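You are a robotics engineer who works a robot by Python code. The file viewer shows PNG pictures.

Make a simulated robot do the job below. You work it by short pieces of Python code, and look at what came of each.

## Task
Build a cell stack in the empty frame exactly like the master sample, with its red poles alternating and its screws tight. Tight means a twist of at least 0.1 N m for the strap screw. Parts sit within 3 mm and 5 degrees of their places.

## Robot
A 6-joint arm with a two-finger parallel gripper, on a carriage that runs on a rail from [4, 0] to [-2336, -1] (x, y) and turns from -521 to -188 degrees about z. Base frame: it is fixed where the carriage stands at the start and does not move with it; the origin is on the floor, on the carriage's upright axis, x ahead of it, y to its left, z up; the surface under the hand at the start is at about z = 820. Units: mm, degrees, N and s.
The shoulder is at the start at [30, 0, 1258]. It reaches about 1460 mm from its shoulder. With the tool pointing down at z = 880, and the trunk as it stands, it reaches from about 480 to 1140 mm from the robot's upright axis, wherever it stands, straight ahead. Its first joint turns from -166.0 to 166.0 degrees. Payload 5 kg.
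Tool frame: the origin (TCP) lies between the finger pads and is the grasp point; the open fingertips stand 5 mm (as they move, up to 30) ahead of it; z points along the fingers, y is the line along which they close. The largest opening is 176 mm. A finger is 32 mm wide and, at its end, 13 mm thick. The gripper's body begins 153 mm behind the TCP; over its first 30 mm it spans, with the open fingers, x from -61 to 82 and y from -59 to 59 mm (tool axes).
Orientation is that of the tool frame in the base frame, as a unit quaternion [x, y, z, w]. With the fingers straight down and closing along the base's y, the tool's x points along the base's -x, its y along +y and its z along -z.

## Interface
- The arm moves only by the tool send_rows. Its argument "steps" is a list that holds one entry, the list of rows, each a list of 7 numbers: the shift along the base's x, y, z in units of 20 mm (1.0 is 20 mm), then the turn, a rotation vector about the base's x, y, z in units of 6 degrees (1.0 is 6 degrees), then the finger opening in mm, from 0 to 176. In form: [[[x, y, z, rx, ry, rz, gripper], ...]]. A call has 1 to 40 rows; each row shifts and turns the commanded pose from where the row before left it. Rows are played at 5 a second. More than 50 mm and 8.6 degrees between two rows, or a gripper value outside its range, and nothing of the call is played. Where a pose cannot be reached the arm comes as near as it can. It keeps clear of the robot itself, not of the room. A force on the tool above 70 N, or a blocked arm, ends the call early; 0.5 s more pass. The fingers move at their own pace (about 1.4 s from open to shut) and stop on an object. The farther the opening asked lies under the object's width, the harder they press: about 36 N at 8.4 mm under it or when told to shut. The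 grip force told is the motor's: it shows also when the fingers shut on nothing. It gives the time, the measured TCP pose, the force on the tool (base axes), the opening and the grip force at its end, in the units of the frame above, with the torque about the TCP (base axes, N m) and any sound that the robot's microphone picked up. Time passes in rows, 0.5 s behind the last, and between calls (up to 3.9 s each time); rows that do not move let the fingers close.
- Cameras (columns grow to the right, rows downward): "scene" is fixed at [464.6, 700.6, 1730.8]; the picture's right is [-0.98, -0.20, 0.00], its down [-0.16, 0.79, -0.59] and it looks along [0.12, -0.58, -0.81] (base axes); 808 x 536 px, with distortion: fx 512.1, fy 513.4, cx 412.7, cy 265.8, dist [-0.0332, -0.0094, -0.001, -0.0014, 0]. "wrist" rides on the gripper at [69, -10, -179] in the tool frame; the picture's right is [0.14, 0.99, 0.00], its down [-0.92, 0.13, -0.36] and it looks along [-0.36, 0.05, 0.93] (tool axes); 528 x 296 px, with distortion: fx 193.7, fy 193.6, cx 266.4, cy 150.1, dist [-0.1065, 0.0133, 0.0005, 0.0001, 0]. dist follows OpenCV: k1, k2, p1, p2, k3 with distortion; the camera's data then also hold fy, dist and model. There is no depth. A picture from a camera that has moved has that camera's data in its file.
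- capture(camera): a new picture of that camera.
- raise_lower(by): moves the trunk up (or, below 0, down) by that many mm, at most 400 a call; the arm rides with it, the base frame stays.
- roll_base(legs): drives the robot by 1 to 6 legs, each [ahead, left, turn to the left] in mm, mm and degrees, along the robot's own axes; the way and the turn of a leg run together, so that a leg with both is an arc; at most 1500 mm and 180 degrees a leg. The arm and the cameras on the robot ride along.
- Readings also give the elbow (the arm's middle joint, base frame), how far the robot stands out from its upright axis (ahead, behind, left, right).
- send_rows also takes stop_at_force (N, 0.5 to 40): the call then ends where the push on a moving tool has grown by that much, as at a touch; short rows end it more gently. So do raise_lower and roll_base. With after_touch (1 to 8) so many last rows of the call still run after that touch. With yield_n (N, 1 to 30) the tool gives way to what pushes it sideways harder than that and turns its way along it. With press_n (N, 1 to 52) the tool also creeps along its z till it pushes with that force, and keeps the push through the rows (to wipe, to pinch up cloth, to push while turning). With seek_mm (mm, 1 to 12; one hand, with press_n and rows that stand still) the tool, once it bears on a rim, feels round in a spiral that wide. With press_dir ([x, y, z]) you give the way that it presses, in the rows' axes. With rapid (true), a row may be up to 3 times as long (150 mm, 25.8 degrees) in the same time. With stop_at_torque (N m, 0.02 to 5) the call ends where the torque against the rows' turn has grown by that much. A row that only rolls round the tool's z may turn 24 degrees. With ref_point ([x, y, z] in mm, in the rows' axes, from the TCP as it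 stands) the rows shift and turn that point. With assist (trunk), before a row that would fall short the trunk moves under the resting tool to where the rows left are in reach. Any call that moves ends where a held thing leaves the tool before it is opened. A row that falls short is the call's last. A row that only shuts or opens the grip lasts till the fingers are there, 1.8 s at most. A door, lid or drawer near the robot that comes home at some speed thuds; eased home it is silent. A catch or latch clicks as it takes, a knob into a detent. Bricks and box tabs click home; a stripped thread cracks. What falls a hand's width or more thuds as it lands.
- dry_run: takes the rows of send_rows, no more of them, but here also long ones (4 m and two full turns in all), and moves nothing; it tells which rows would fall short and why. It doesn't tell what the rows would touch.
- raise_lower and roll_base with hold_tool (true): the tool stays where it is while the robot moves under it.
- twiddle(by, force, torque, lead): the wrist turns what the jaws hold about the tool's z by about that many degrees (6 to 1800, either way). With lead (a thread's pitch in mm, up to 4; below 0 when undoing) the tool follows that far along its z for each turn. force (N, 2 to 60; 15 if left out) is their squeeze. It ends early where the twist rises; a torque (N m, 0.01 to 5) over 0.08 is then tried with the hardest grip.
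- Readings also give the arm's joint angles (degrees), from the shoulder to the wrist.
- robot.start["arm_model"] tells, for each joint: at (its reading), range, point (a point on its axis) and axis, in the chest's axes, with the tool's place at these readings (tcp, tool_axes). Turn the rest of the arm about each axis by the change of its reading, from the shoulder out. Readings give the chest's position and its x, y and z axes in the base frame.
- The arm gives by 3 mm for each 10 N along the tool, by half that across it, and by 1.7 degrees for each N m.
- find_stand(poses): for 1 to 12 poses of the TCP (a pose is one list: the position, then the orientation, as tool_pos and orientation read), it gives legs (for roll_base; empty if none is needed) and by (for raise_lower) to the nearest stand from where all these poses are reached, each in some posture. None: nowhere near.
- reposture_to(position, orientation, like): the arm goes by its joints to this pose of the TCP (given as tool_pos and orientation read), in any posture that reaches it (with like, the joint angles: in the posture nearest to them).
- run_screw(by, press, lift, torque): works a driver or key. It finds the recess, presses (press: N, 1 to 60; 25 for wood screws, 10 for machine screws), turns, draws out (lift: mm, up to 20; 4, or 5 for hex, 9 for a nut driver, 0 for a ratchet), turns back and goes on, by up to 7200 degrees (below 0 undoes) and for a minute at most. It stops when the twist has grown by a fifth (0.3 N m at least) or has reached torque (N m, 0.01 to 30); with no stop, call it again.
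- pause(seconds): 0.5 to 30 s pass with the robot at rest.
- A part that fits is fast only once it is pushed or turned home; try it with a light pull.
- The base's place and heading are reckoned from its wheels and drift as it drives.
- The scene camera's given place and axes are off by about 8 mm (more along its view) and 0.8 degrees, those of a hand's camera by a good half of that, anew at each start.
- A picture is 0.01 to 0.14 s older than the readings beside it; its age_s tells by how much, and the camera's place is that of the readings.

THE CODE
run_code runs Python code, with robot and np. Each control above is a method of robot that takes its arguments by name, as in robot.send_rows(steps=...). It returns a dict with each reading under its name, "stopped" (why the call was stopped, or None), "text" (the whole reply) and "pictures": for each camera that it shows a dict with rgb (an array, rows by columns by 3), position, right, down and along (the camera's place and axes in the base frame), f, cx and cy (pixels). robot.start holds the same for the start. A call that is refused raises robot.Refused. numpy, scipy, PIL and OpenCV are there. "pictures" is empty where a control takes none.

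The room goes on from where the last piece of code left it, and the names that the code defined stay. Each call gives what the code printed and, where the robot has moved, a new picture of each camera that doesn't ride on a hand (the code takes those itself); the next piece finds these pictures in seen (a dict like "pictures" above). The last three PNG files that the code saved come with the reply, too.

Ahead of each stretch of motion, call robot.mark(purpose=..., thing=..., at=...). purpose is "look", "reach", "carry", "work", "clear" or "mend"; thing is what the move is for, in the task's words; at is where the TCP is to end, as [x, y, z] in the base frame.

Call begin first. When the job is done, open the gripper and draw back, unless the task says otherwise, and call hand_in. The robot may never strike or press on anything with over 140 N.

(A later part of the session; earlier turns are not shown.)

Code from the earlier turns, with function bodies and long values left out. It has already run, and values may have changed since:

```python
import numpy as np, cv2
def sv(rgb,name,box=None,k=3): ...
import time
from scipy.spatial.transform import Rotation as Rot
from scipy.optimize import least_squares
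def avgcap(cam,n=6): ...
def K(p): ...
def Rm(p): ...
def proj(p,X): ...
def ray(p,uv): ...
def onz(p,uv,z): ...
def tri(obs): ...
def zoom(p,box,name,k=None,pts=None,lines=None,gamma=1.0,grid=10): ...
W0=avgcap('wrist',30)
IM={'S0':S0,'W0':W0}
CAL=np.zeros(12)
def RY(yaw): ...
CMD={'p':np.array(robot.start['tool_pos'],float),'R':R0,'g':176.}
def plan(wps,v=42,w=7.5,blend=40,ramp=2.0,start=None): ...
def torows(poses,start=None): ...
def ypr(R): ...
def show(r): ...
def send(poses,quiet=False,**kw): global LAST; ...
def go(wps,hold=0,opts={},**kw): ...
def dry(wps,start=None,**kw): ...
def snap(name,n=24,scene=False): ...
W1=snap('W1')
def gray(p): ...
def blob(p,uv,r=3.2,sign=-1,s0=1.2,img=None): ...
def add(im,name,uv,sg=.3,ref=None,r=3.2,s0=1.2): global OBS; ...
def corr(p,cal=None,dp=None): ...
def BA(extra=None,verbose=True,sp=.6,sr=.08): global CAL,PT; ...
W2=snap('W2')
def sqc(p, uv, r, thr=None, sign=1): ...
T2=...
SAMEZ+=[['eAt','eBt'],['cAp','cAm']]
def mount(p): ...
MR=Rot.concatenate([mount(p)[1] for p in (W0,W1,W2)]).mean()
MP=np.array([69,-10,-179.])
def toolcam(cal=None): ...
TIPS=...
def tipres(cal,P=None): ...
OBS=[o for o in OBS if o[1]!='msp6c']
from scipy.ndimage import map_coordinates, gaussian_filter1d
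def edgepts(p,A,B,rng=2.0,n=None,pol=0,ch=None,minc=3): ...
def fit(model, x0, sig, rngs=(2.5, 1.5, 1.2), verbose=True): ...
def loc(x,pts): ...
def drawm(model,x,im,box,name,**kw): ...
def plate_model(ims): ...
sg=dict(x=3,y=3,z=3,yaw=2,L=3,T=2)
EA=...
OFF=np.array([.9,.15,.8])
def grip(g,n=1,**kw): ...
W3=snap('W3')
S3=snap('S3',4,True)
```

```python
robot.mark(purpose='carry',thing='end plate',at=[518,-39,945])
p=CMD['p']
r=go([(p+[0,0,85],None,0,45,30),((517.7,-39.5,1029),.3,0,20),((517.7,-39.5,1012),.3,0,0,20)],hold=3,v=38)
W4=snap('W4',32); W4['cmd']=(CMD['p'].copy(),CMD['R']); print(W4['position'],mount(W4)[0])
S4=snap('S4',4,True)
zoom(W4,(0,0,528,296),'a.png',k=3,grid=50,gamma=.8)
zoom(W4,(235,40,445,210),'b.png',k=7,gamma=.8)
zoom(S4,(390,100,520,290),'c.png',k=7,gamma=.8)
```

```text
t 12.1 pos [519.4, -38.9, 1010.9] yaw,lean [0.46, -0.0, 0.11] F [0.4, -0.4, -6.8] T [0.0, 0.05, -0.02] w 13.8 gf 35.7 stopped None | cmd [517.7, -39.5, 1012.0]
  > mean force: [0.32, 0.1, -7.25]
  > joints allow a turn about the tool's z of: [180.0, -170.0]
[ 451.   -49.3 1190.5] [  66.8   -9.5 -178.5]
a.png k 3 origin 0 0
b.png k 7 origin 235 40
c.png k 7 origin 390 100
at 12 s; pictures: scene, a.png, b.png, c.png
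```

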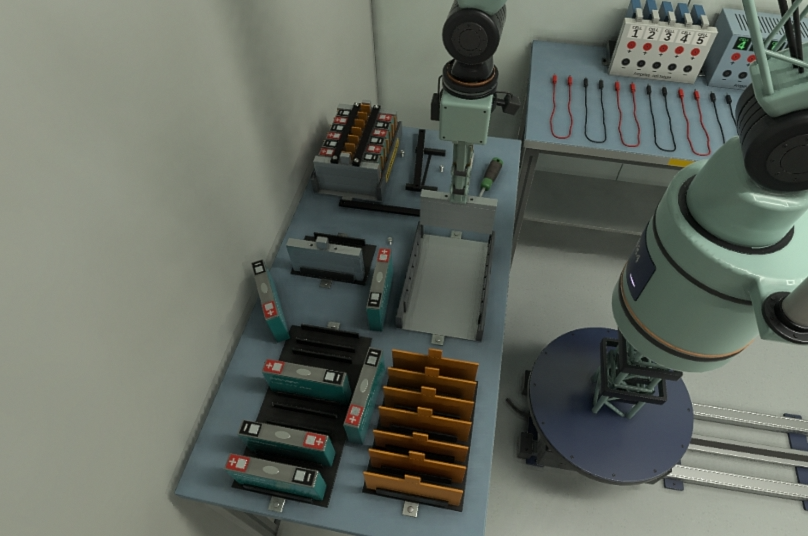

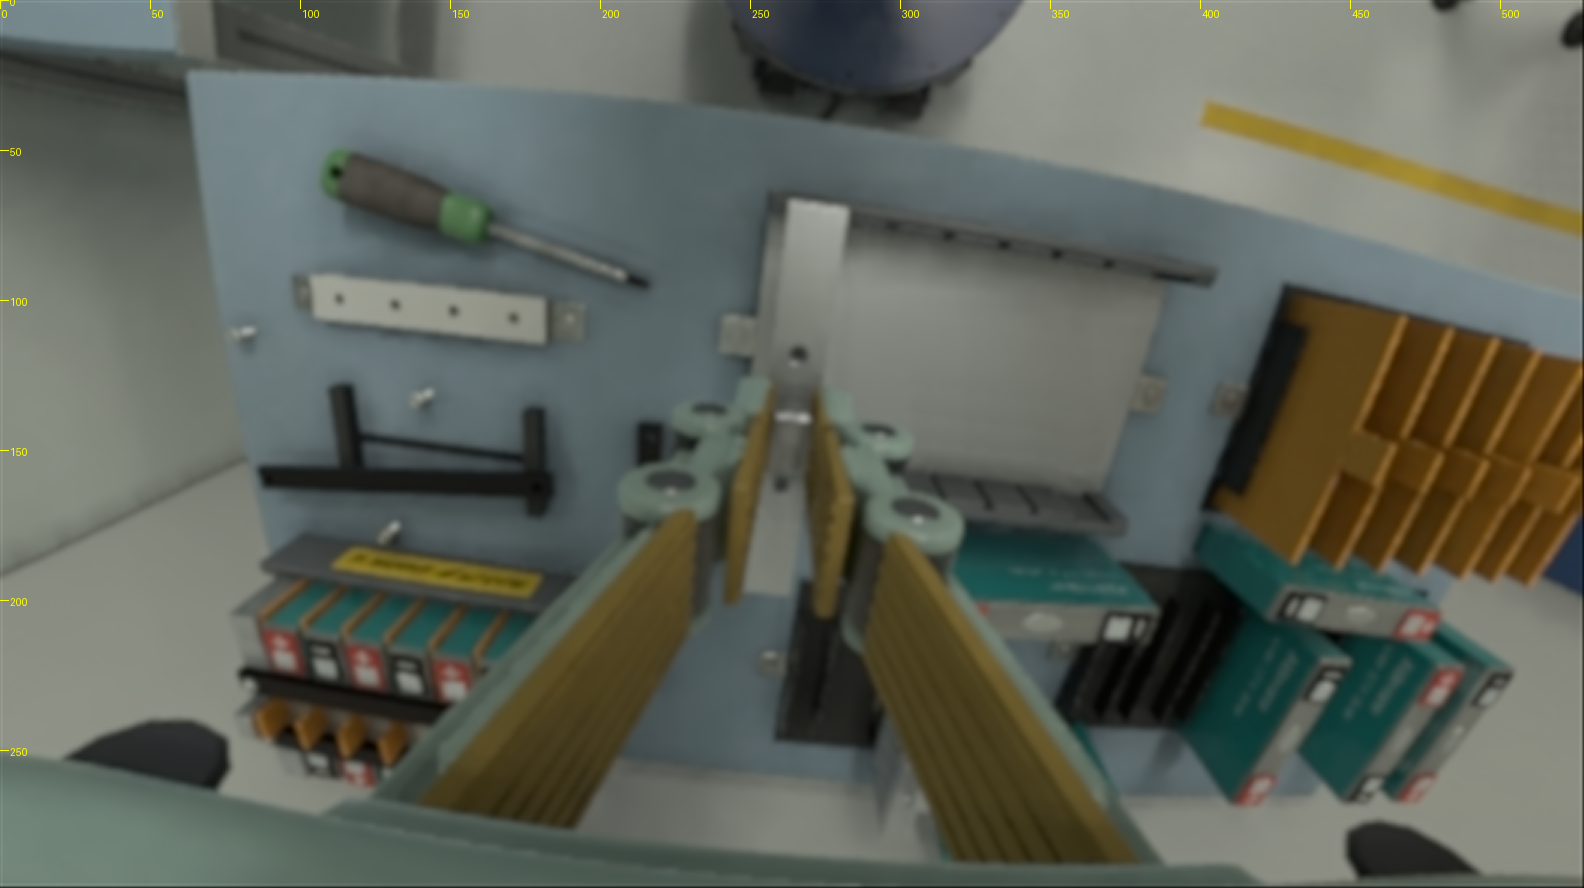

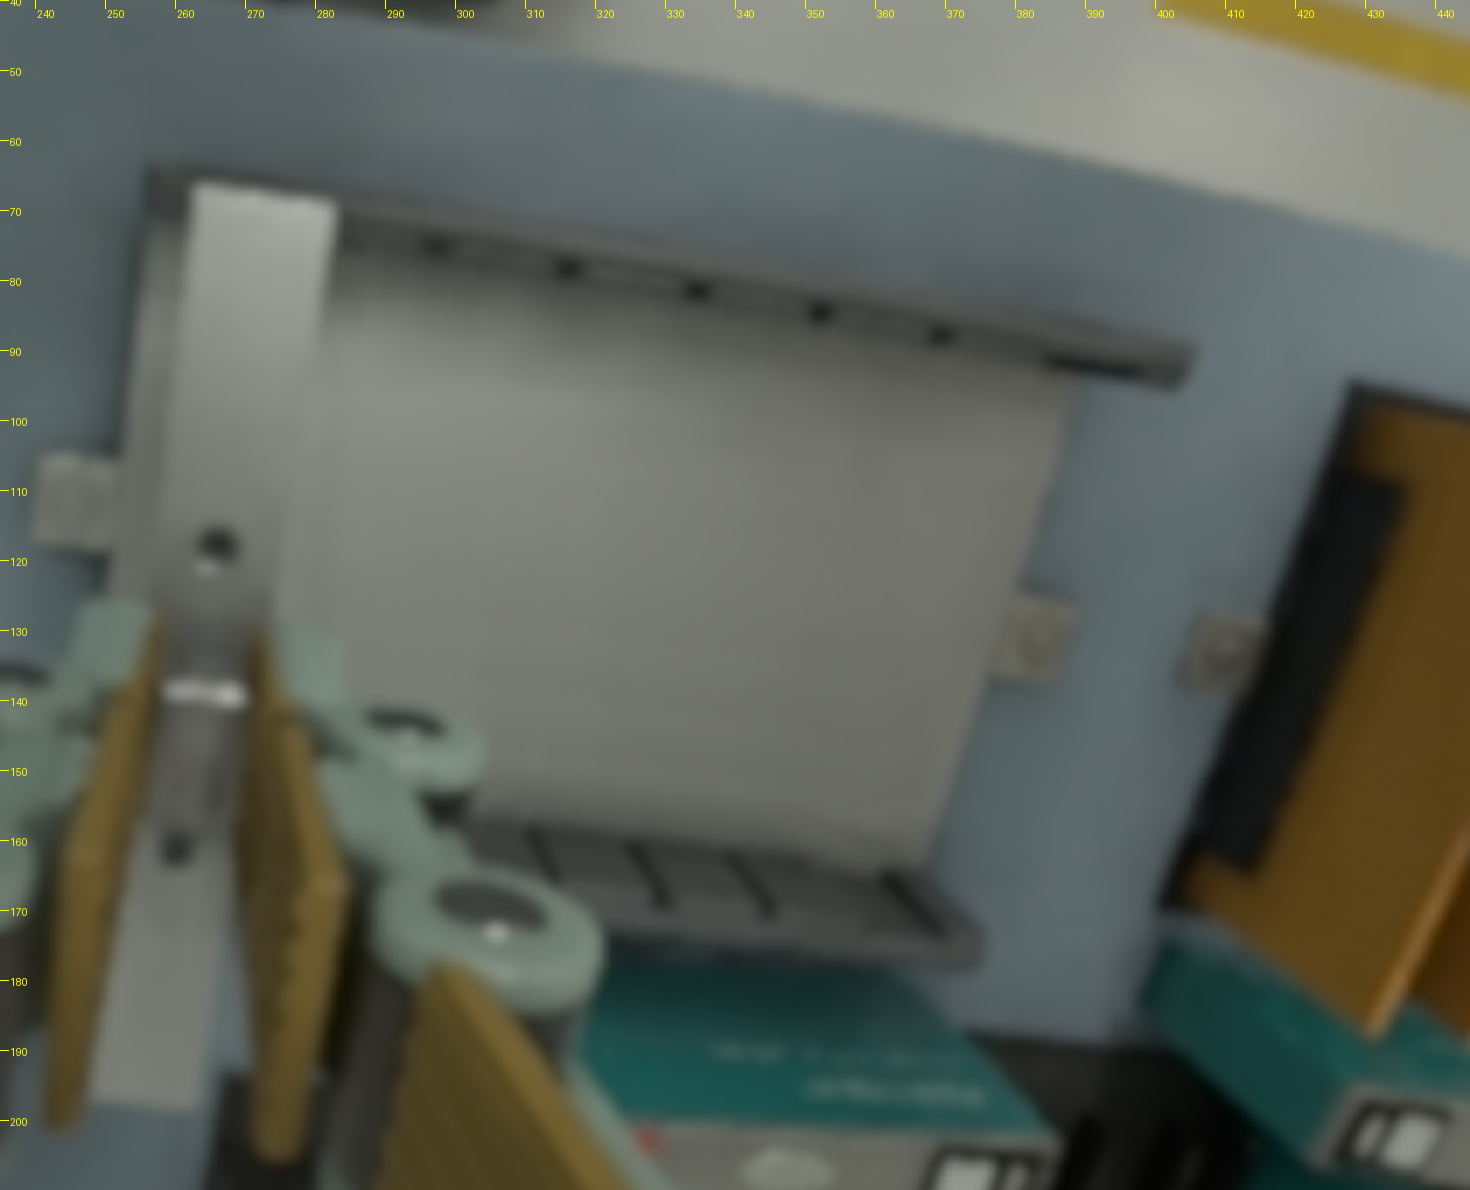

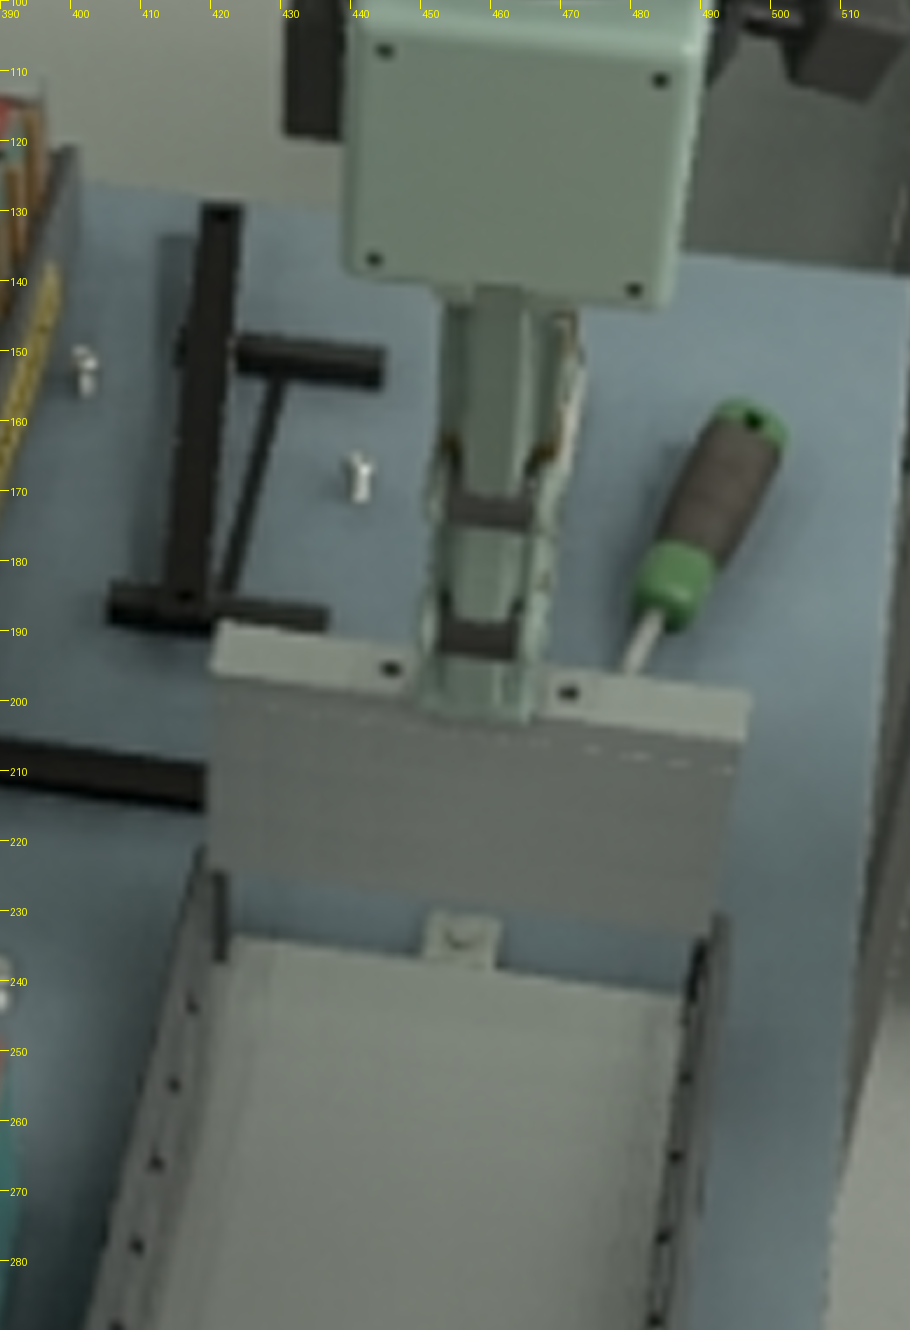

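```python
def lin(a): a=np.clip(a,0,255)/255; return np.where(a<.04045,a/12.92,((a+.055)/1.055)**2.4)
def unlin(l): l=np.clip(l,0,1); return 255*np.where(l<.0031308,l*12.92,1.055*l**(1/2.4)-.055)
def deconv(p,s=.95,it=25):
    L=lin(p.get('raw',p['rgbf'])).astype(np.float32)+1e-4; E=L.copy()
    for i in range(it): E*=cv2.GaussianBlur(L/cv2.GaussianBlur(E,(0,0),s),(0,0),s)
    return dict(p,rgbf=unlin(E).astype(np.float32))
t=time.time(); c=W4['cmd']; W4=snap('W4',100); W4['cmd']=c; print(time.time()-t)
D=deconv(W4)
zoom(D,(280,60,410,110),'a.png',k=11,gamma=.7)
zoom(D,(295,145,385,190),'b.png',k=14,gamma=.7)
zoom(deconv(W1,it=15),(285,10,435,135),'c.png',k=9,gamma=.7)
pc=corr(W4)
for k in ('h1','h2','h3','h4'): add('W4',k,proj(pc,PT[k])[0],.1,-1,3,1.2)
print([o for o in OBS if o[0]=='W4'], proj(pc,[PT[k] for k in('h1','h2','h3','h4')]))
```

```text
30.453434467315674
a.png k 11 origin 280 60
b.png k 14 origin 295 145
c.png k 9 origin 285 10
[('W4', 'h1', 112.9809445444339, 99.52323707700674, 0.1), ('W4', 'h2', 131.6344173656721, 101.48970285604476, 0.1), ('W4', 'h3', 151.0857150150256, 103.54400533488669, 0.1), ('W4', 'h4', 171.09603400292505, 105.90678194859677, 0.1)] [[112.4  98.8]
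 [131.2 100.8]
 [150.7 102.9]
 [170.9 105.1]]
at 12 s; pictures: a.png, b.png, c.png
```

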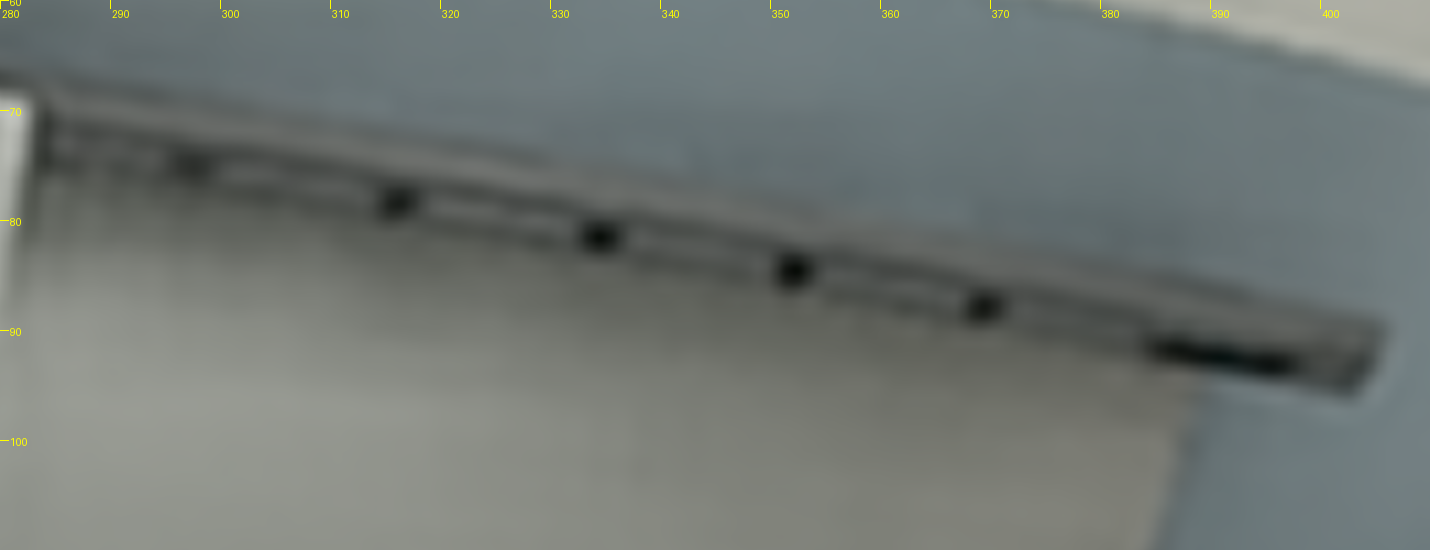

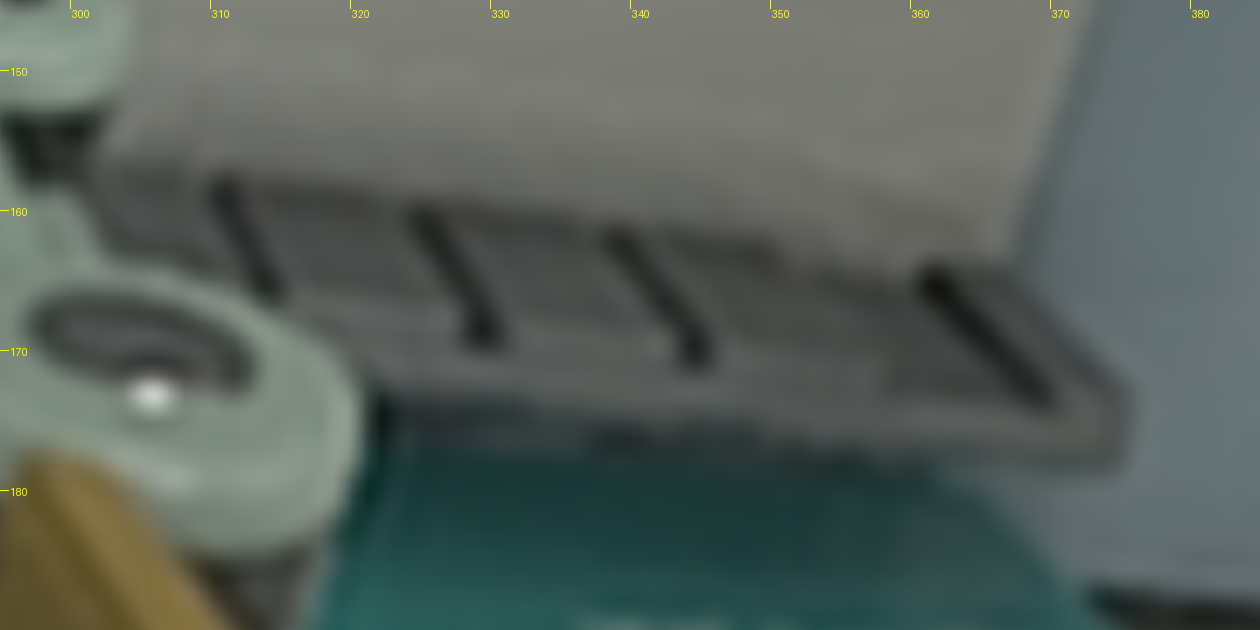

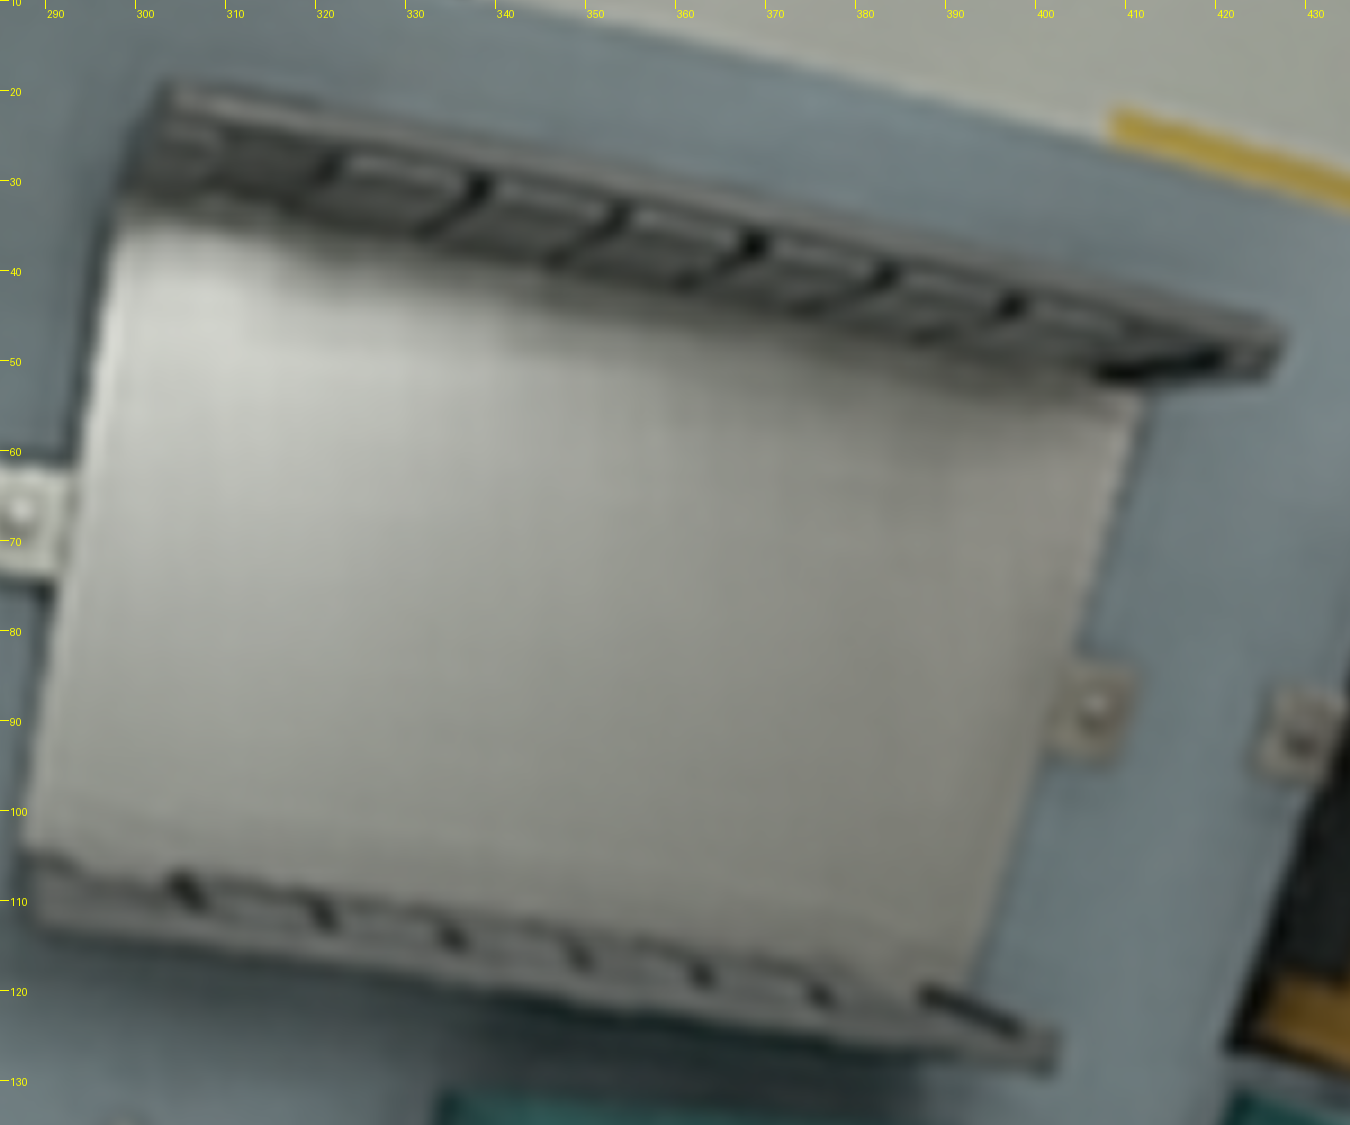

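```python
def rect(p,X,hx,hy,res=.4,yaw=0):
    xs=np.arange(-hx,hx+1e-6,res);ys=np.arange(-hy,hy+1e-6,res);gx,gy=np.meshgrid(xs,ys)
    uv=proj(corr(p),loc(dict(x=X[0],y=X[1],z=X[2],yaw=yaw),np.c_[gx.ravel(),gy.ravel(),np.zeros(gx.size)])).astype(np.float32).reshape(*gx.shape,2)
    return cv2.remap(p['rgbf'].astype(np.float32),uv[...,0],uv[...,1],cv2.INTER_CUBIC)
def symc(p,X,hx,hy,rng=3,res=.4,yaw=0,ch=None):
    # centre of point symmetry of a flat feature
    X=np.array(X,float)
    for it in range(2):
        im=lin(rect(p,X,hx+rng,hy+rng,res,yaw)).astype(np.float32)**.7
        im=im.mean(2) if ch is None else im.min(2)
        n=int(round(rng/res)); h,w=im.shape; H,Wd=h-2*n,w-2*n
        wy,wx=np.meshgrid(np.linspace(-1,1,H),np.linspace(-1,1,Wd),indexing='ij'); wt=np.clip(3*(1-np.maximum(abs(wx),abs(wy))),0,1)
        C=np.zeros((2*n+1,2*n+1))
        for i in range(2*n+1):
            for j in range(2*n+1):
                a=im[i:i+H,j:j+Wd]; a=a-(a*wt).sum()/wt.sum(); C[i,j]=(a*a[::-1,::-1]*wt).sum()/(a*a*wt).sum()
        i,j=np.unravel_index(np.argmax(C),C.shape); i=np.clip(i,1,2*n-1);j=np.clip(j,1,2*n-1)
        sub=lambda a,b,c: np.clip(.5*(a-c)/(a-2*b+c-1e-12),-1,1)
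        d=np.array([(j-n+sub(*C[i,j-1:j+2]))*res,(i-n+sub(*C[i-1:i+2,j]))*res,0]); X=X+Rot.from_euler('z',yaw,degrees=True).apply(d); rng=1.2
    return X,C[i,j]
def auto(im,name,X,hx,hy,sg,rng=3,q=.8,**kw):
    Y,c=symc(IM[im],X,hx,hy,rng,**kw)
    ok=c>q and np.linalg.norm(Y-X)<rng
    print(im,name,np.round((Y-X)[:2],1),round(c,2),'' if ok else 'SKIP',end=' | ')
    if ok: add(im,name,proj(corr(IM[im]),Y)[0],sg)
IM['W4']=W4
for im,ks in dict(S0='p1 p2 p3 p4 p5 p6 q1 q2 q3 q4 q5 q6',W0='p1 p2 p3 p4 p5 p6 q1 q2 q3 q4 q5 q6',W1='p3 p4 p5 p6 q1 q2 q3 q4 q5 q6',W2='p1 p2 p3 p4 p5 p6 q1 q2 q3 q4 q5 q6',W4='p1 p2 p3 p4 p5',W3='p3 p4 p5 p6 q3 q4 q5 q6').items():
    for k in ks.split(): auto(im,k,PT[k],10.5,11,.2 if im!='W0' else .25,ch='min')
for im in ('S0','W1','W2','W3','W4','W0'):
    auto(im,'cA',PT['cA']*[1,1,0]+[0,0,906],9,16,.25,rng=4,yaw=3.5)
    if im in('S0','W1','W2','W3','W4'): auto(im,'cAm',PT['cAm'],11,10.5,.2,ch='min',yaw=3.5)
    if im in('S0','W2','W3'): auto(im,'cAp',PT['cAp'],11,10.5,.2,ch='min',yaw=3.5)
add('W4','dhole',(112,57.3),.3,-1,2.5);add('W4','ft1',(244.8,111.5),.6);add('W4','ft2',(383.2,131.8),.5);add('W4','etab',(256.5,220.7),.5)
add('W4','stab',(410,133),.4);add('W1','stab',(429.3,91.5),.4);add('W0','stab',(461.8,108.3),.5)
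add('W3','eB1',(331.6,126.8),.12,-1,3.2,1.5);add('W3','eB2',(321,168.2),.3);add('W3','etab',(244.5,119.2),.4);add('W3','scrD',(251.3,39),.3);add('W3','eBt',(334,157),.6);add('W3','st2b',(181,128.2),.4)
add('W3','eA1',(265.9,117.9),.4)
add('S4','hA1',(471.1,198.8),.12,-1,2.4,.9);add('S4','hA2',(445.7,195.4),.12,-1,2.4,.9);add('W4','hA1',(265.9,118.2),.3);add('W4','hA2',(260,161.2),.25)
SAMEZ+=[['hA1','hA2']]
print();BA(tipres,sp=.8,sr=.1)
```

```text
S0 p1 [ 0.1 -0.3] 0.96  | S0 p2 [0.1 0.3] 0.97  | S0 p3 [-0.   0.3] 0.95  | S0 p4 [ 0.2 -0.5] 0.98  | S0 p5 [-0.3 -0.7] 0.96  | S0 p6 [ 0.  -0.1] 0.96  | S0 q1 [-0.1  0. ] 0.97  | S0 q2 [-0.6  0.6] 0.97  | S0 q3 [-0.4  0.3] 0.97  | S0 q4 [-0.7  0.1] 0.96  | S0 q5 [-0.2  0.2] 0.97  | S0 q6 [-0.2  0.3] 0.94  | W0 p1 [ 0.4 -0. ] 0.99  | W0 p2 [ 0.7 -0.2] 0.99  | W0 p3 [0.4 0.1] 0.97  | W0 p4 [-0.7  0.4] 0.97  | W0 p5 [0.2 0.5] 0.98  | W0 p6 [-0.1  0.4] 0.91  | W0 q1 [1.4 0.3] 0.99  | W0 q2 [1.7 0.2] 0.97  | W0 q3 [1.5 0.2] 0.99  | W0 q4 [1.4 0.7] 0.94  | W0 q5 [0.1 0.3] 0.97  | W0 q6 [1.  0.8] 0.97  | W1 p3 [ 0.5 -0.1] 0.99  | W1 p4 [ 0.6 -0.4] 0.99  | W1 p5 [0.4 0.2] 0.99  | W1 p6 [ 0.4 -0.2] 0.98  | W1 q1 [ 1.2 -0.6] 0.99  | W1 q2 [ 1.1 -0.4] 0.98  | W1 q3 [ 1.  -0.2] 0.99  | W1 q4 [ 0.8 -0.3] 0.99  | W1 q5 [1.  0.1] 0.99  | W1 q6 [ 1.1 -0.1] 0.99  | W2 p1 [-0.  0.] 0.98  | W2 p2 [-0.  0.] 0.98  | W2 p3 [-0.1  0.1] 0.97  | W2 p4 [ 0.  -0.3] 0.97  | W2 p5 [-0.  -0.3] 0.97  | W2 p6 [ 0.2 -0.1] 0.97  | W2 q1 [0.3 0.1] 0.98  | W2 q2 [0.3 0. ] 0.97  | W2 q3 [ 0.4 -0.1] 0.96  | W2 q4 [ 0.6 -0.3] 0.97  | W2 q5 [ 0.3 -0.2] 0.98  | W2 q6 [0.6 0. ] 0.97  | W4 p1 [0.8 0.3] 0.98  | W4 p2 [1.6 0.9] 0.99  | W4 p3 [1.  0.8] 0.98  | W4 p4 [1.1 0.3] 0.98  | W4 p5 [1.5 1.3] 0.95  | W3 p3 [ 1.2 -0.4] 0.98  | W3 p4 [ 1.2 -0.4] 0.97  | W3 p5 [ 1.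  -0.4] 0.97  | W3 p6 [ 1.2 -0.3] 0.96  | W3 q3 [ 1.4 -0.5] 0.97  | W3 q4 [ 1.4 -0.3] 0.98  | W3 q5 [ 1.2 -0.2] 0.99  | W3 q6 [ 1.7 -0.5] 0.97  | S0 cA [0.  0.1] 0.9  | S0 cAm [-0.  -0.2] 0.96  | S0 cAp [-0.3  0.7] 0.95  | W1 cA [-1.  -1.7] 0.9  | W1 cAm [-0.9 -0.1] 0.99  | W2 cA [ 0.2 -1. ] 0.92  | W2 cAm [0.4 0.2] 0.99  | W2 cAp [0.1 0.2] 0.94  | W3 cA [ 1.5 -1.3] 0.98  | W3 cAm [ 1.4 -0.9] 0.98  | W3 cAp [ 1.1 -0.3] 0.94  | W4 cA [ 0.7 -1.1] 0.87  | W4 cAm [1.2 0.4] 1.0  | W0 cA [-0.7 -1. ] 0.91  | 
cal [-3.92, -4.13, 2.59, 0.3, 0.32, 0.89, 4.24, -0.5, 3.98, -0.06, -0.04, 0.33] 
sd [2.46, 2.22, 2.44, 0.1, 0.12, 0.12, 0.45, 0.56, 1.01, 0.11, 0.09, 0.12] cost 60.572738423560565 274
W0 [-0.2, 0.7, 0.24, -0.06, 0.02, 0.01]
W1 [-0.13, -0.04, 0.83, 0.08, -0.04, 0.01]
W2 [0.16, 0.48, -0.15, -0.01, 0.04, 0.0]
W4 [0.44, -1.03, -0.42, -0.03, -0.09, -0.04]
W3 [-0.17, -0.31, -0.44, 0.02, 0.05, 0.02]
cA [649.1 132.8 904.7] [0.8 0.8 1.4] []
cAm [646.9 181.  907.4] [0.8 0.9 1.4] []
cAp [652.6  84.9 907.3] [0.7 0.7 1.4] []
dhole [ 448.  -314.2  848.1] [1.  1.1 1.8] []
dtip [ 496.1 -132.4  822.1] [1.  1.  2.2] []
eA1 [753.2   8.4 909.7] [0.7 0.6 1.4] []
eA2 [804.7   8.7 909.8] [0.8 0.7 1.4] []
eAt [779.2   8.8 933.8] [0.9 0.8 1.5] []
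eB1 [753.   83.4 909.7] [0.8 0.7 1.4] [('W1', [0.0, -0.3])]
eB2 [804.5  83.5 909.8] [0.9 0.7 1.4] []
eBt [778.4  84.  933.8] [0.9 0.8 1.5] []
etab [779.6 -21.3 815.8] [1.2 0.8 2.6] []
ft1 [519.4 -75.5 821.7] [0.9 0.9 1.8] []
ft2 [518.1 203.7 821.7] [1.1 1.2 1.7] []
h1 [ 525.9 -335.4  827.6] [0.9 0.9 1.5] []
h2 [ 525.8 -295.2  827.7] [0.9 0.8 1.5] []
h3 [ 525.6 -255.2  827.6] [0.8 0.8 1.5] []
h4 [ 525.3 -215.1  827.7] [0.8 0.7 1.5] []
hA1 [493.4 -39.  978.8] [0.7 0.7 1.4] []
hA2 [545.3 -38.8 978.8] [0.7 0.6 1.4] []
ms1 [ 775.  -378.5  921. ] [1.2 1.4 1.6] []
ms2 [ 773.9 -171.4  920.9] [0.9 0.8 1.5] []
ms3 [ 827.8 -377.7  920.9] [1.4 1.8 1.6] []
ms4 [ 826.2 -170.9  920.9] [1.  0.9 1.6] []
msp6 [ 799.8 -213.1  931.8] [1.4 2.1 2.6] []
mt [ 799.3 -170.   935.1] [1.2 1.2 2. ] []
p1 [ 753.  -350.7  912.1] [1.  0.9 1.4] []
p2 [ 753.  -319.8  912.2] [0.9 0.8 1.4] []
p3 [ 752.7 -289.6  912.2] [0.9 0.7 1.4] []
p4 [ 752.5 -258.9  912.2] [0.8 0.7 1.4] []
p5 [ 752.3 -228.3  912.3] [0.8 0.7 1.4] [('W4', [-0.4, -0.1])]
p6 [ 752.3 -198.   912.2] [0.8 0.6 1.4] []
q1 [ 849.7 -350.2  912.2] [1.1 0.9 1.4] []
q2 [ 849.9 -319.7  912.2] [1.1 0.9 1.4] []
q3 [ 849.6 -289.1  912.2] [1.  0.8 1.4] []
q4 [ 849.4 -258.8  912.2] [1.  0.8 1.4] []
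q5 [ 849.1 -228.2  912.2] [1.  0.7 1.4] []
q6 [ 849.2 -197.6  912.2] [1.  0.7 1.4] []
scrA [ 558.3 -417.3  831.7] [1.4 1.5 1.7] []
scrB [ 585.9 -281.8  831.7] [1.1 1.1 1.7] []
scrC [ 696.7 -321.6  831.7] [1.2 1.3 1.7] []
scrD [665.  -23.  831.7] [0.8 0.7 1.7] [('W0', [1.0, 0.4])]
sl1 [442.6   3.5 863.8] [1.5 1.8 1.8] []
sl2 [442.5  34.2 863.8] [1.5 1.8 1.8] []
sl3 [442.5  64.5 863.8] [1.5 1.8 1.8] []
sl4 [441.9  94.7 863.8] [1.5 1.8 1.8] []
sl5 [441.8 125.  863.8] [1.5 1.8 1.8] []
st1a [ 659.6 -402.8  838.4] [1.4 1.8 2.9] []
st1b [ 635.7 -198.2  837.3] [1.1 1.4 2.5] [('W1', [-1.0, -0.1])]
st2a [ 596.  -126.7  821.8] [1.  1.  2.2] []
st2b [ 802.7 -118.   830.4] [1.3 1.4 3. ] []
stab [512.3 270.5 815.5] [1.2 4.3 4.8] []
at 12 s; pictures: none, as the robot has not moved
```

```python
def sharpen(name,it=10):
    p=IM[name]
    if 'raw' not in p: p['raw']=p['rgbf']
    p['rgbf']=deconv(p,it=it)['rgbf']; p.pop('spl',None)
for k in('W0','W1','W2','W3','W4'): sharpen(k)
def frame_model(x):
    Lb,Wo,H=x['Lb'],x['Wo'],x['H'];o=[]
    def S(im,a,b,**k): o.append((im,*loc(x,[a,b]),k))
    for im in('S0','W1','W4','W0'):
        S(im,(-68,Lb,0),(-18,Lb,0));S(im,(18,Lb,0),(66,Lb,0))
        S(im,(-66,-Lb,0),(-18,-Lb,0))
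        if im!='W4': S(im,(18,-Lb,0),(66,-Lb,0))
    for im in('W1','W4'): S(im,(-Wo,-80,H),(-Wo,Lb-3,H))
    S('S0',(-Wo,-Lb+3,H),(-Wo,Lb-3,H)); S('S0',(Wo,-Lb+3,H),(Wo,Lb-3,H))
    S('W1',(Wo,-Lb+3,H),(Wo,Lb-3,H)); S('W4',(Wo,50,H),(Wo,Lb-3,H)); S('W0',(Wo,-Lb+3,H),(Wo,Lb-3,H)); S('W2',(Wo,-20,H),(Wo,Lb-3,H))
    for im,sx,sy in[('S0',1,-1),('S0',-1,-1),('S0',1,1),('S0',-1,1),('W1',1,1),('W1',-1,1),('W4',1,1),('W4',-1,1),('W4',-1,-1),('W2',1,1),('W1',-1,-1)]:
        S(im,(sx*(Wo-2),sy*Lb,H),(sx*(Wo-6),sy*Lb,H))
    return o
FR=fit(frame_model,dict(x=518.7,y=64.1,z=821,yaw=.3,Lb=124,Wo=85,H=45),dict(x=3,y=3,z=4,yaw=1,Lb=5,Wo=4,H=5),verbose=2)
drawm(frame_model,FR,'S0',(385,210,505,350),'a.png',gamma=.7)
drawm(frame_model,FR,'W4',(240,55,415,190),'b.png',gamma=.7)
def held_plate(x):
    L,T,Hh=78,10,x['Hh'];o=[]
    def S(im,a,b,**k):
        P=np.array([a,b],float); P=Rot.from_euler('xy',[x['rx'],x['ry']],degrees=True).apply(P); o.append((im,*loc(x,P),k))
    for im in('S4','W4'):
        for s in(1,-1):
            S(im,(-L+3,s*T,0),(-32,s*T,0)); S(im,(s*L,-T+2,0),(s*L,T-2,0))
            S(im,(45 if im=='W4' else 32,s*T,0),(L-3,s*T,0)) if not(im=='W4' and s<0) else None
    S('S4',(L,T,-5),(L,T,-Hh+10));S('S4',(-L,T,-5),(-L,T,-Hh+10));S('S4',(-L+8,T,-Hh),(L-8,T,-Hh))
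    return o
HP=fit(held_plate,dict(x=519.3,y=-38.9,z=978.8,yaw=.3,Hh=91,rx=0,ry=0),dict(x=3,y=3,z=3,yaw=1,Hh=5,rx=.2,ry=.3),verbose=2)
drawm(held_plate,HP,'S4',(405,175,510,255),'c.png',gamma=.7)
```

```text
{'x': (520.87, 0.1), 'y': (64.71, 0.08), 'z': (821.32, 0.17), 'yaw': (0.38, 0.06), 'Lb': (127.27, 0.09), 'Wo': (83.29, 0.09), 'H': (43.87, 0.26)}
[('S0', 8, 0.09), ('S0', 7, 0.08), ('S0', 6, -0.11), ('S0', 6, -0.07), ('W1', 7, 0.0), ('W1', 7, -0.12), ('W1', 8, -0.01), ('W1', 7, -0.1), ('W4', 8, 0.01), ('W4', 7, -0.02), ('W4', 8, -0.1), ('W0', 5, 0.04), ('W0', 5, -0.21), ('W0', 6, 0.28), ('W0', 5, 0.38), ('W1', 33, 0.25), ('W4', 35, 0.1), ('S0', 30, -0.1), ('S0', 32, -0.15), ('W1', 35, 0.02), ('W4', 10, -0.07), ('W0', 22, -0.21), ('W2', 31, 0.2), ('S0', 2, 0.01), ('S0', 2, 0.37), ('S0', 2, -0.2), ('S0', 1, 1.09), ('W1', 2, 0.02), ('W1', 2, -0.26), ('W4', 2, 0.04), ('W4', 2, -0.22), ('W4', 2, -0.26), ('W2', 2, -0.18), ('W1', 1, 0.85)]
a.png k 7 origin 385 210
b.png k 8 origin 240 55
{'x': (519.46, 0.1), 'y': (-38.67, 0.09), 'z': (978.85, 0.17), 'yaw': (0.35, 0.09), 'Hh': (91.87, 0.6), 'rx': (-0.03, 0.2), 'ry': (-0.1, 0.14)}
[('S4', 7, 0.03), ('S4', 2, -0.04), ('S4', 7, 0.04), ('S4', 7, -0.08), ('S4', 2, 0.08), ('S4', 6, -0.11), ('W4', 9, -0.06), ('W4', 4, 0.02), ('W4', 5, -0.01), ('W4', 14, -0.0), ('W4', 5, 0.01), ('S4', 5, 0.02), ('S4', 4, -0.13), ('S4', 4, 0.04)]
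c.png k 13 origin 405 175
at 12 s; pictures: a.png, b.png, c.png
```

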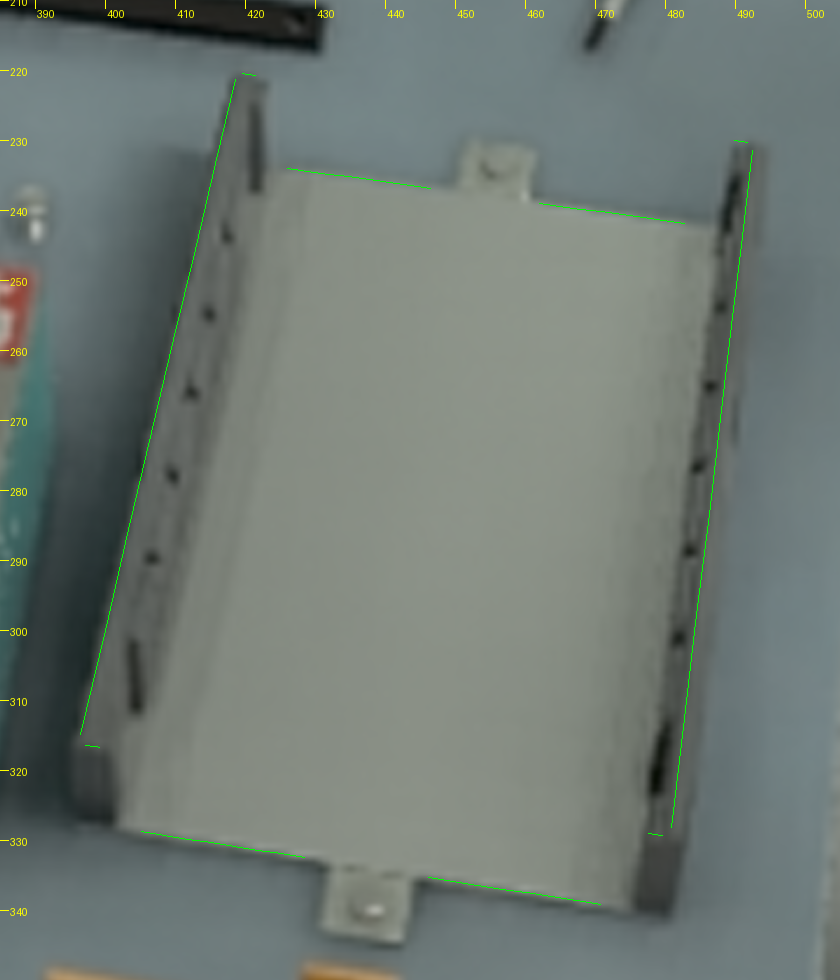

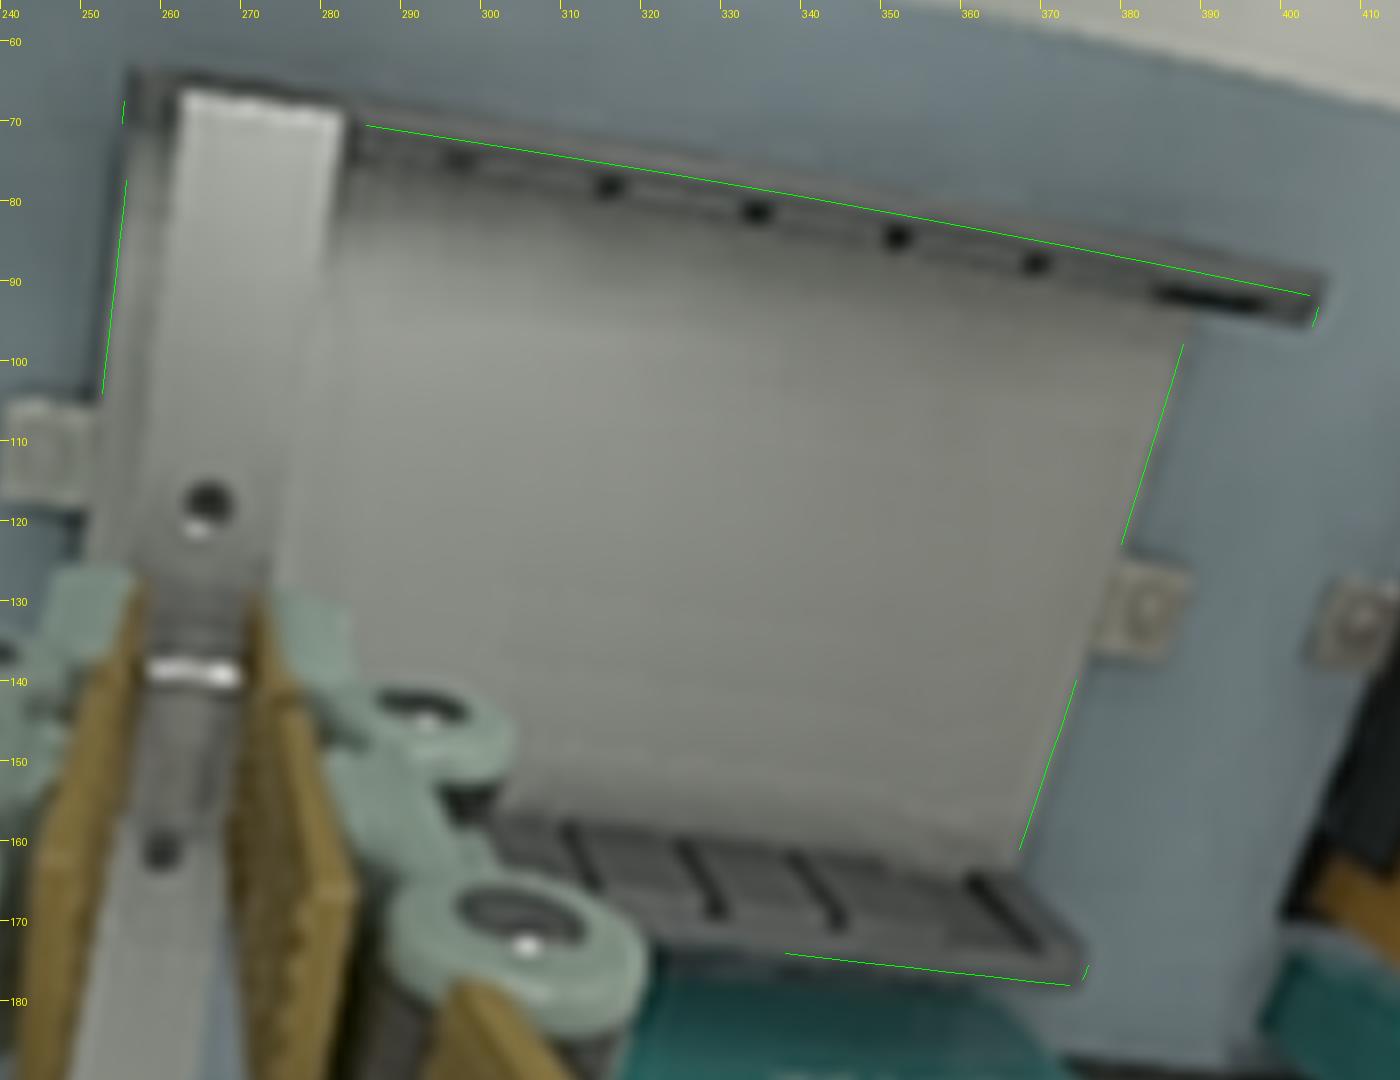

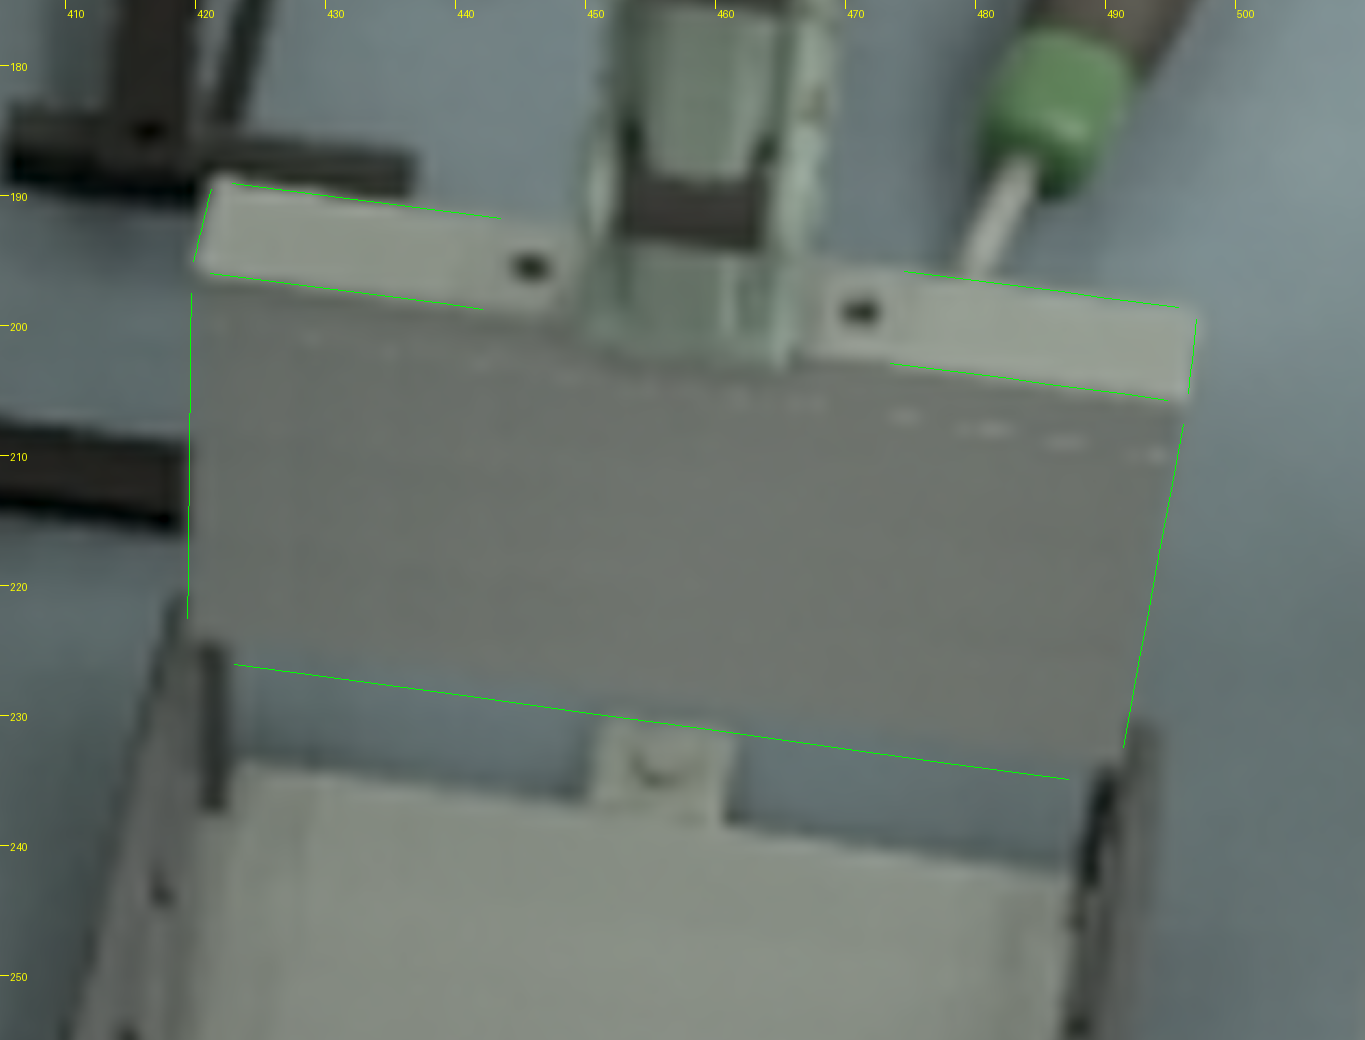

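```python
def frame_model(x):
    Lb,Wo,H=x['Lb'],x['Wo'],x['H'];o=[]
    def S(im,a,b,**k): o.append((im,*loc(x,[a,b]),k))
    c=dict(ch=(-1,.2,.8),minc=1.5)
    for im in('S0','W1','W4'):
        S(im,(-68,Lb,0),(-18,Lb,0));S(im,(18,Lb,0),(66,Lb,0))
        S(im,(-66,-Lb,0),(-18,-Lb,0))
        if im!='W4': S(im,(18,-Lb,0),(66,-Lb,0))
    for im in('W1','W4'): S(im,(-Wo,-80,H),(-Wo,Lb-3,H),**c)
    S('S0',(-Wo,-Lb+3,H),(-Wo,Lb-3,H),**c); S('S0',(Wo,-Lb+3,H),(Wo,Lb-3,H))
    S('W1',(Wo,-Lb+3,H),(Wo,Lb-3,H)); S('W4',(Wo,50,H),(Wo,Lb-3,H)); S('W2',(Wo,-20,H),(Wo,Lb-3,H))
    for im,sx,sy in[('S0',1,-1),('S0',-1,-1),('S0',1,1),('S0',-1,1),('W1',1,1),('W1',-1,1),('W4',1,1),('W4',-1,1),('W4',-1,-1),('W2',1,1)]:
        S(im,(sx*(Wo-2),sy*Lb,H),(sx*(Wo-6),sy*Lb,H))
    # tab sides
    for im,sy in[('S0',1),('S0',-1),('W1',-1),('W1',1),('W4',1),('W4',-1)]:
        for sx in(1,-1): S(im,(sx*x['tw'],sy*(Lb+5),x['tz']),(sx*x['tw'],sy*(Lb+20),x['tz']))
    return o
FR=fit(frame_model,dict(x=519,y=64.6,z=821.3,yaw=.35,Lb=127.2,Wo=85.5,H=44,tw=12,tz=-2),dict(x=3,y=3,z=4,yaw=1,Lb=5,Wo=4,H=5,tw=2,tz=3),rngs=(1.5,1.2,1.2),verbose=2)
drawm(frame_model,FR,'S0',(385,210,505,350),'a.png',gamma=.7)
drawm(frame_model,FR,'W4',(240,55,415,190),'b.png',gamma=.7)
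def toloc(x,P):
    return Rot.from_euler('z',-x['yaw'],degrees=True).apply(np.atleast_2d(P)-[x['x'],x['y'],x['z']])
zt=FR['z']+FR['H']-2
for im,uvs in [('S0',[(488,253.8),(486.4,265.1),(484.8,276.7),(483.6,288.6),(481.9,301.1),(417.4,243.6),(414.8,254.8),(412.3,266),(409.6,277.7),(406.6,289.6)]),('W4',[(297.3,75),(316.1,78.3),(334.5,81.4),(352,84.6),(369.4,87.8),(329.4,168.7),(344.5,170.2)]),('W2',[(299,0.5),(320.7,3.5),(341,7),(360.7,11.3)])]:
    print(im,toloc(FR,onz(corr(IM[im]),uvs,zt)))
```

```text
{'x': (518.21, 0.08), 'y': (64.63, 0.08), 'z': (821.17, 0.18), 'yaw': (0.35, 0.04), 'Lb': (127.46, 0.09), 'Wo': (85.97, 0.09), 'H': (44.23, 0.26), 'tw': (11.75, 0.14), 'tz': (1.76, 1.13)}
[('S0', 8, -0.01), ('S0', 7, -0.03), ('S0', 6, -0.07), ('S0', 6, -0.01), ('W1', 7, 0.0), ('W1', 7, -0.1), ('W1', 8, 0.09), ('W1', 7, 0.01), ('W4', 8, -0.05), ('W4', 7, -0.01), ('W4', 8, -0.05), ('W1', 33, 0.04), ('W4', 40, 0.06), ('S0', 32, 0.04), ('S0', 32, -0.11), ('W1', 35, 0.05), ('W4', 10, 0.01), ('W2', 31, 0.19), ('S0', 2, -0.15), ('S0', 2, 0.11), ('S0', 2, -0.21), ('S0', 2, 0.32), ('W1', 2, 0.11), ('W1', 2, 0.16), ('W4', 2, 0.15), ('W4', 2, 0.12), ('W4', 2, -0.28), ('W2', 2, -0.05), ('S0', 2, -0.37), ('S0', 2, -0.2), ('S0', 2, 0.04), ('S0', 2, 0.23), ('W1', 2, -0.02), ('W1', 2, 0.15), ('W1', 1, 0.13), ('W1', 1, -0.26), ('W4', 2, 0.02), ('W4', 2, 0.06), ('W4', 2, 0.2), ('W4', 2, -0.14)]
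a.png k 7 origin 385 210
b.png k 8 origin 240 55
S0 [[-76.7 -61.4  42.2]
 [-76.3 -30.6  42.2]
 [-76.   -0.   42.2]
 [-76.5  30.1  42.2]
 [-76.2  60.9  42.2]
 [ 77.5 -61.9  42.2]
 [ 77.6 -30.6  42.2]
 [ 77.4  -0.3  42.2]
 [ 77.4  30.4  42.2]
 [ 77.9  60.6  42.2]]
W4 [[-76.9 -60.7  42.2]
 [-76.4 -29.9  42.2]
 [-76.5   0.8  42.2]
 [-76.3  31.   42.2]
 [-76.4  62.   42.2]
 [ 77.5  30.7  42.2]
 [ 76.9  60.8  42.2]]
W2 [[ 80.1 -31.6  42.2]
 [ 79.   -0.3  42.2]
 [ 78.4  29.7  42.2]
 [ 78.5  60.   42.2]]
at 12 s; pictures: a.png, b.png
```

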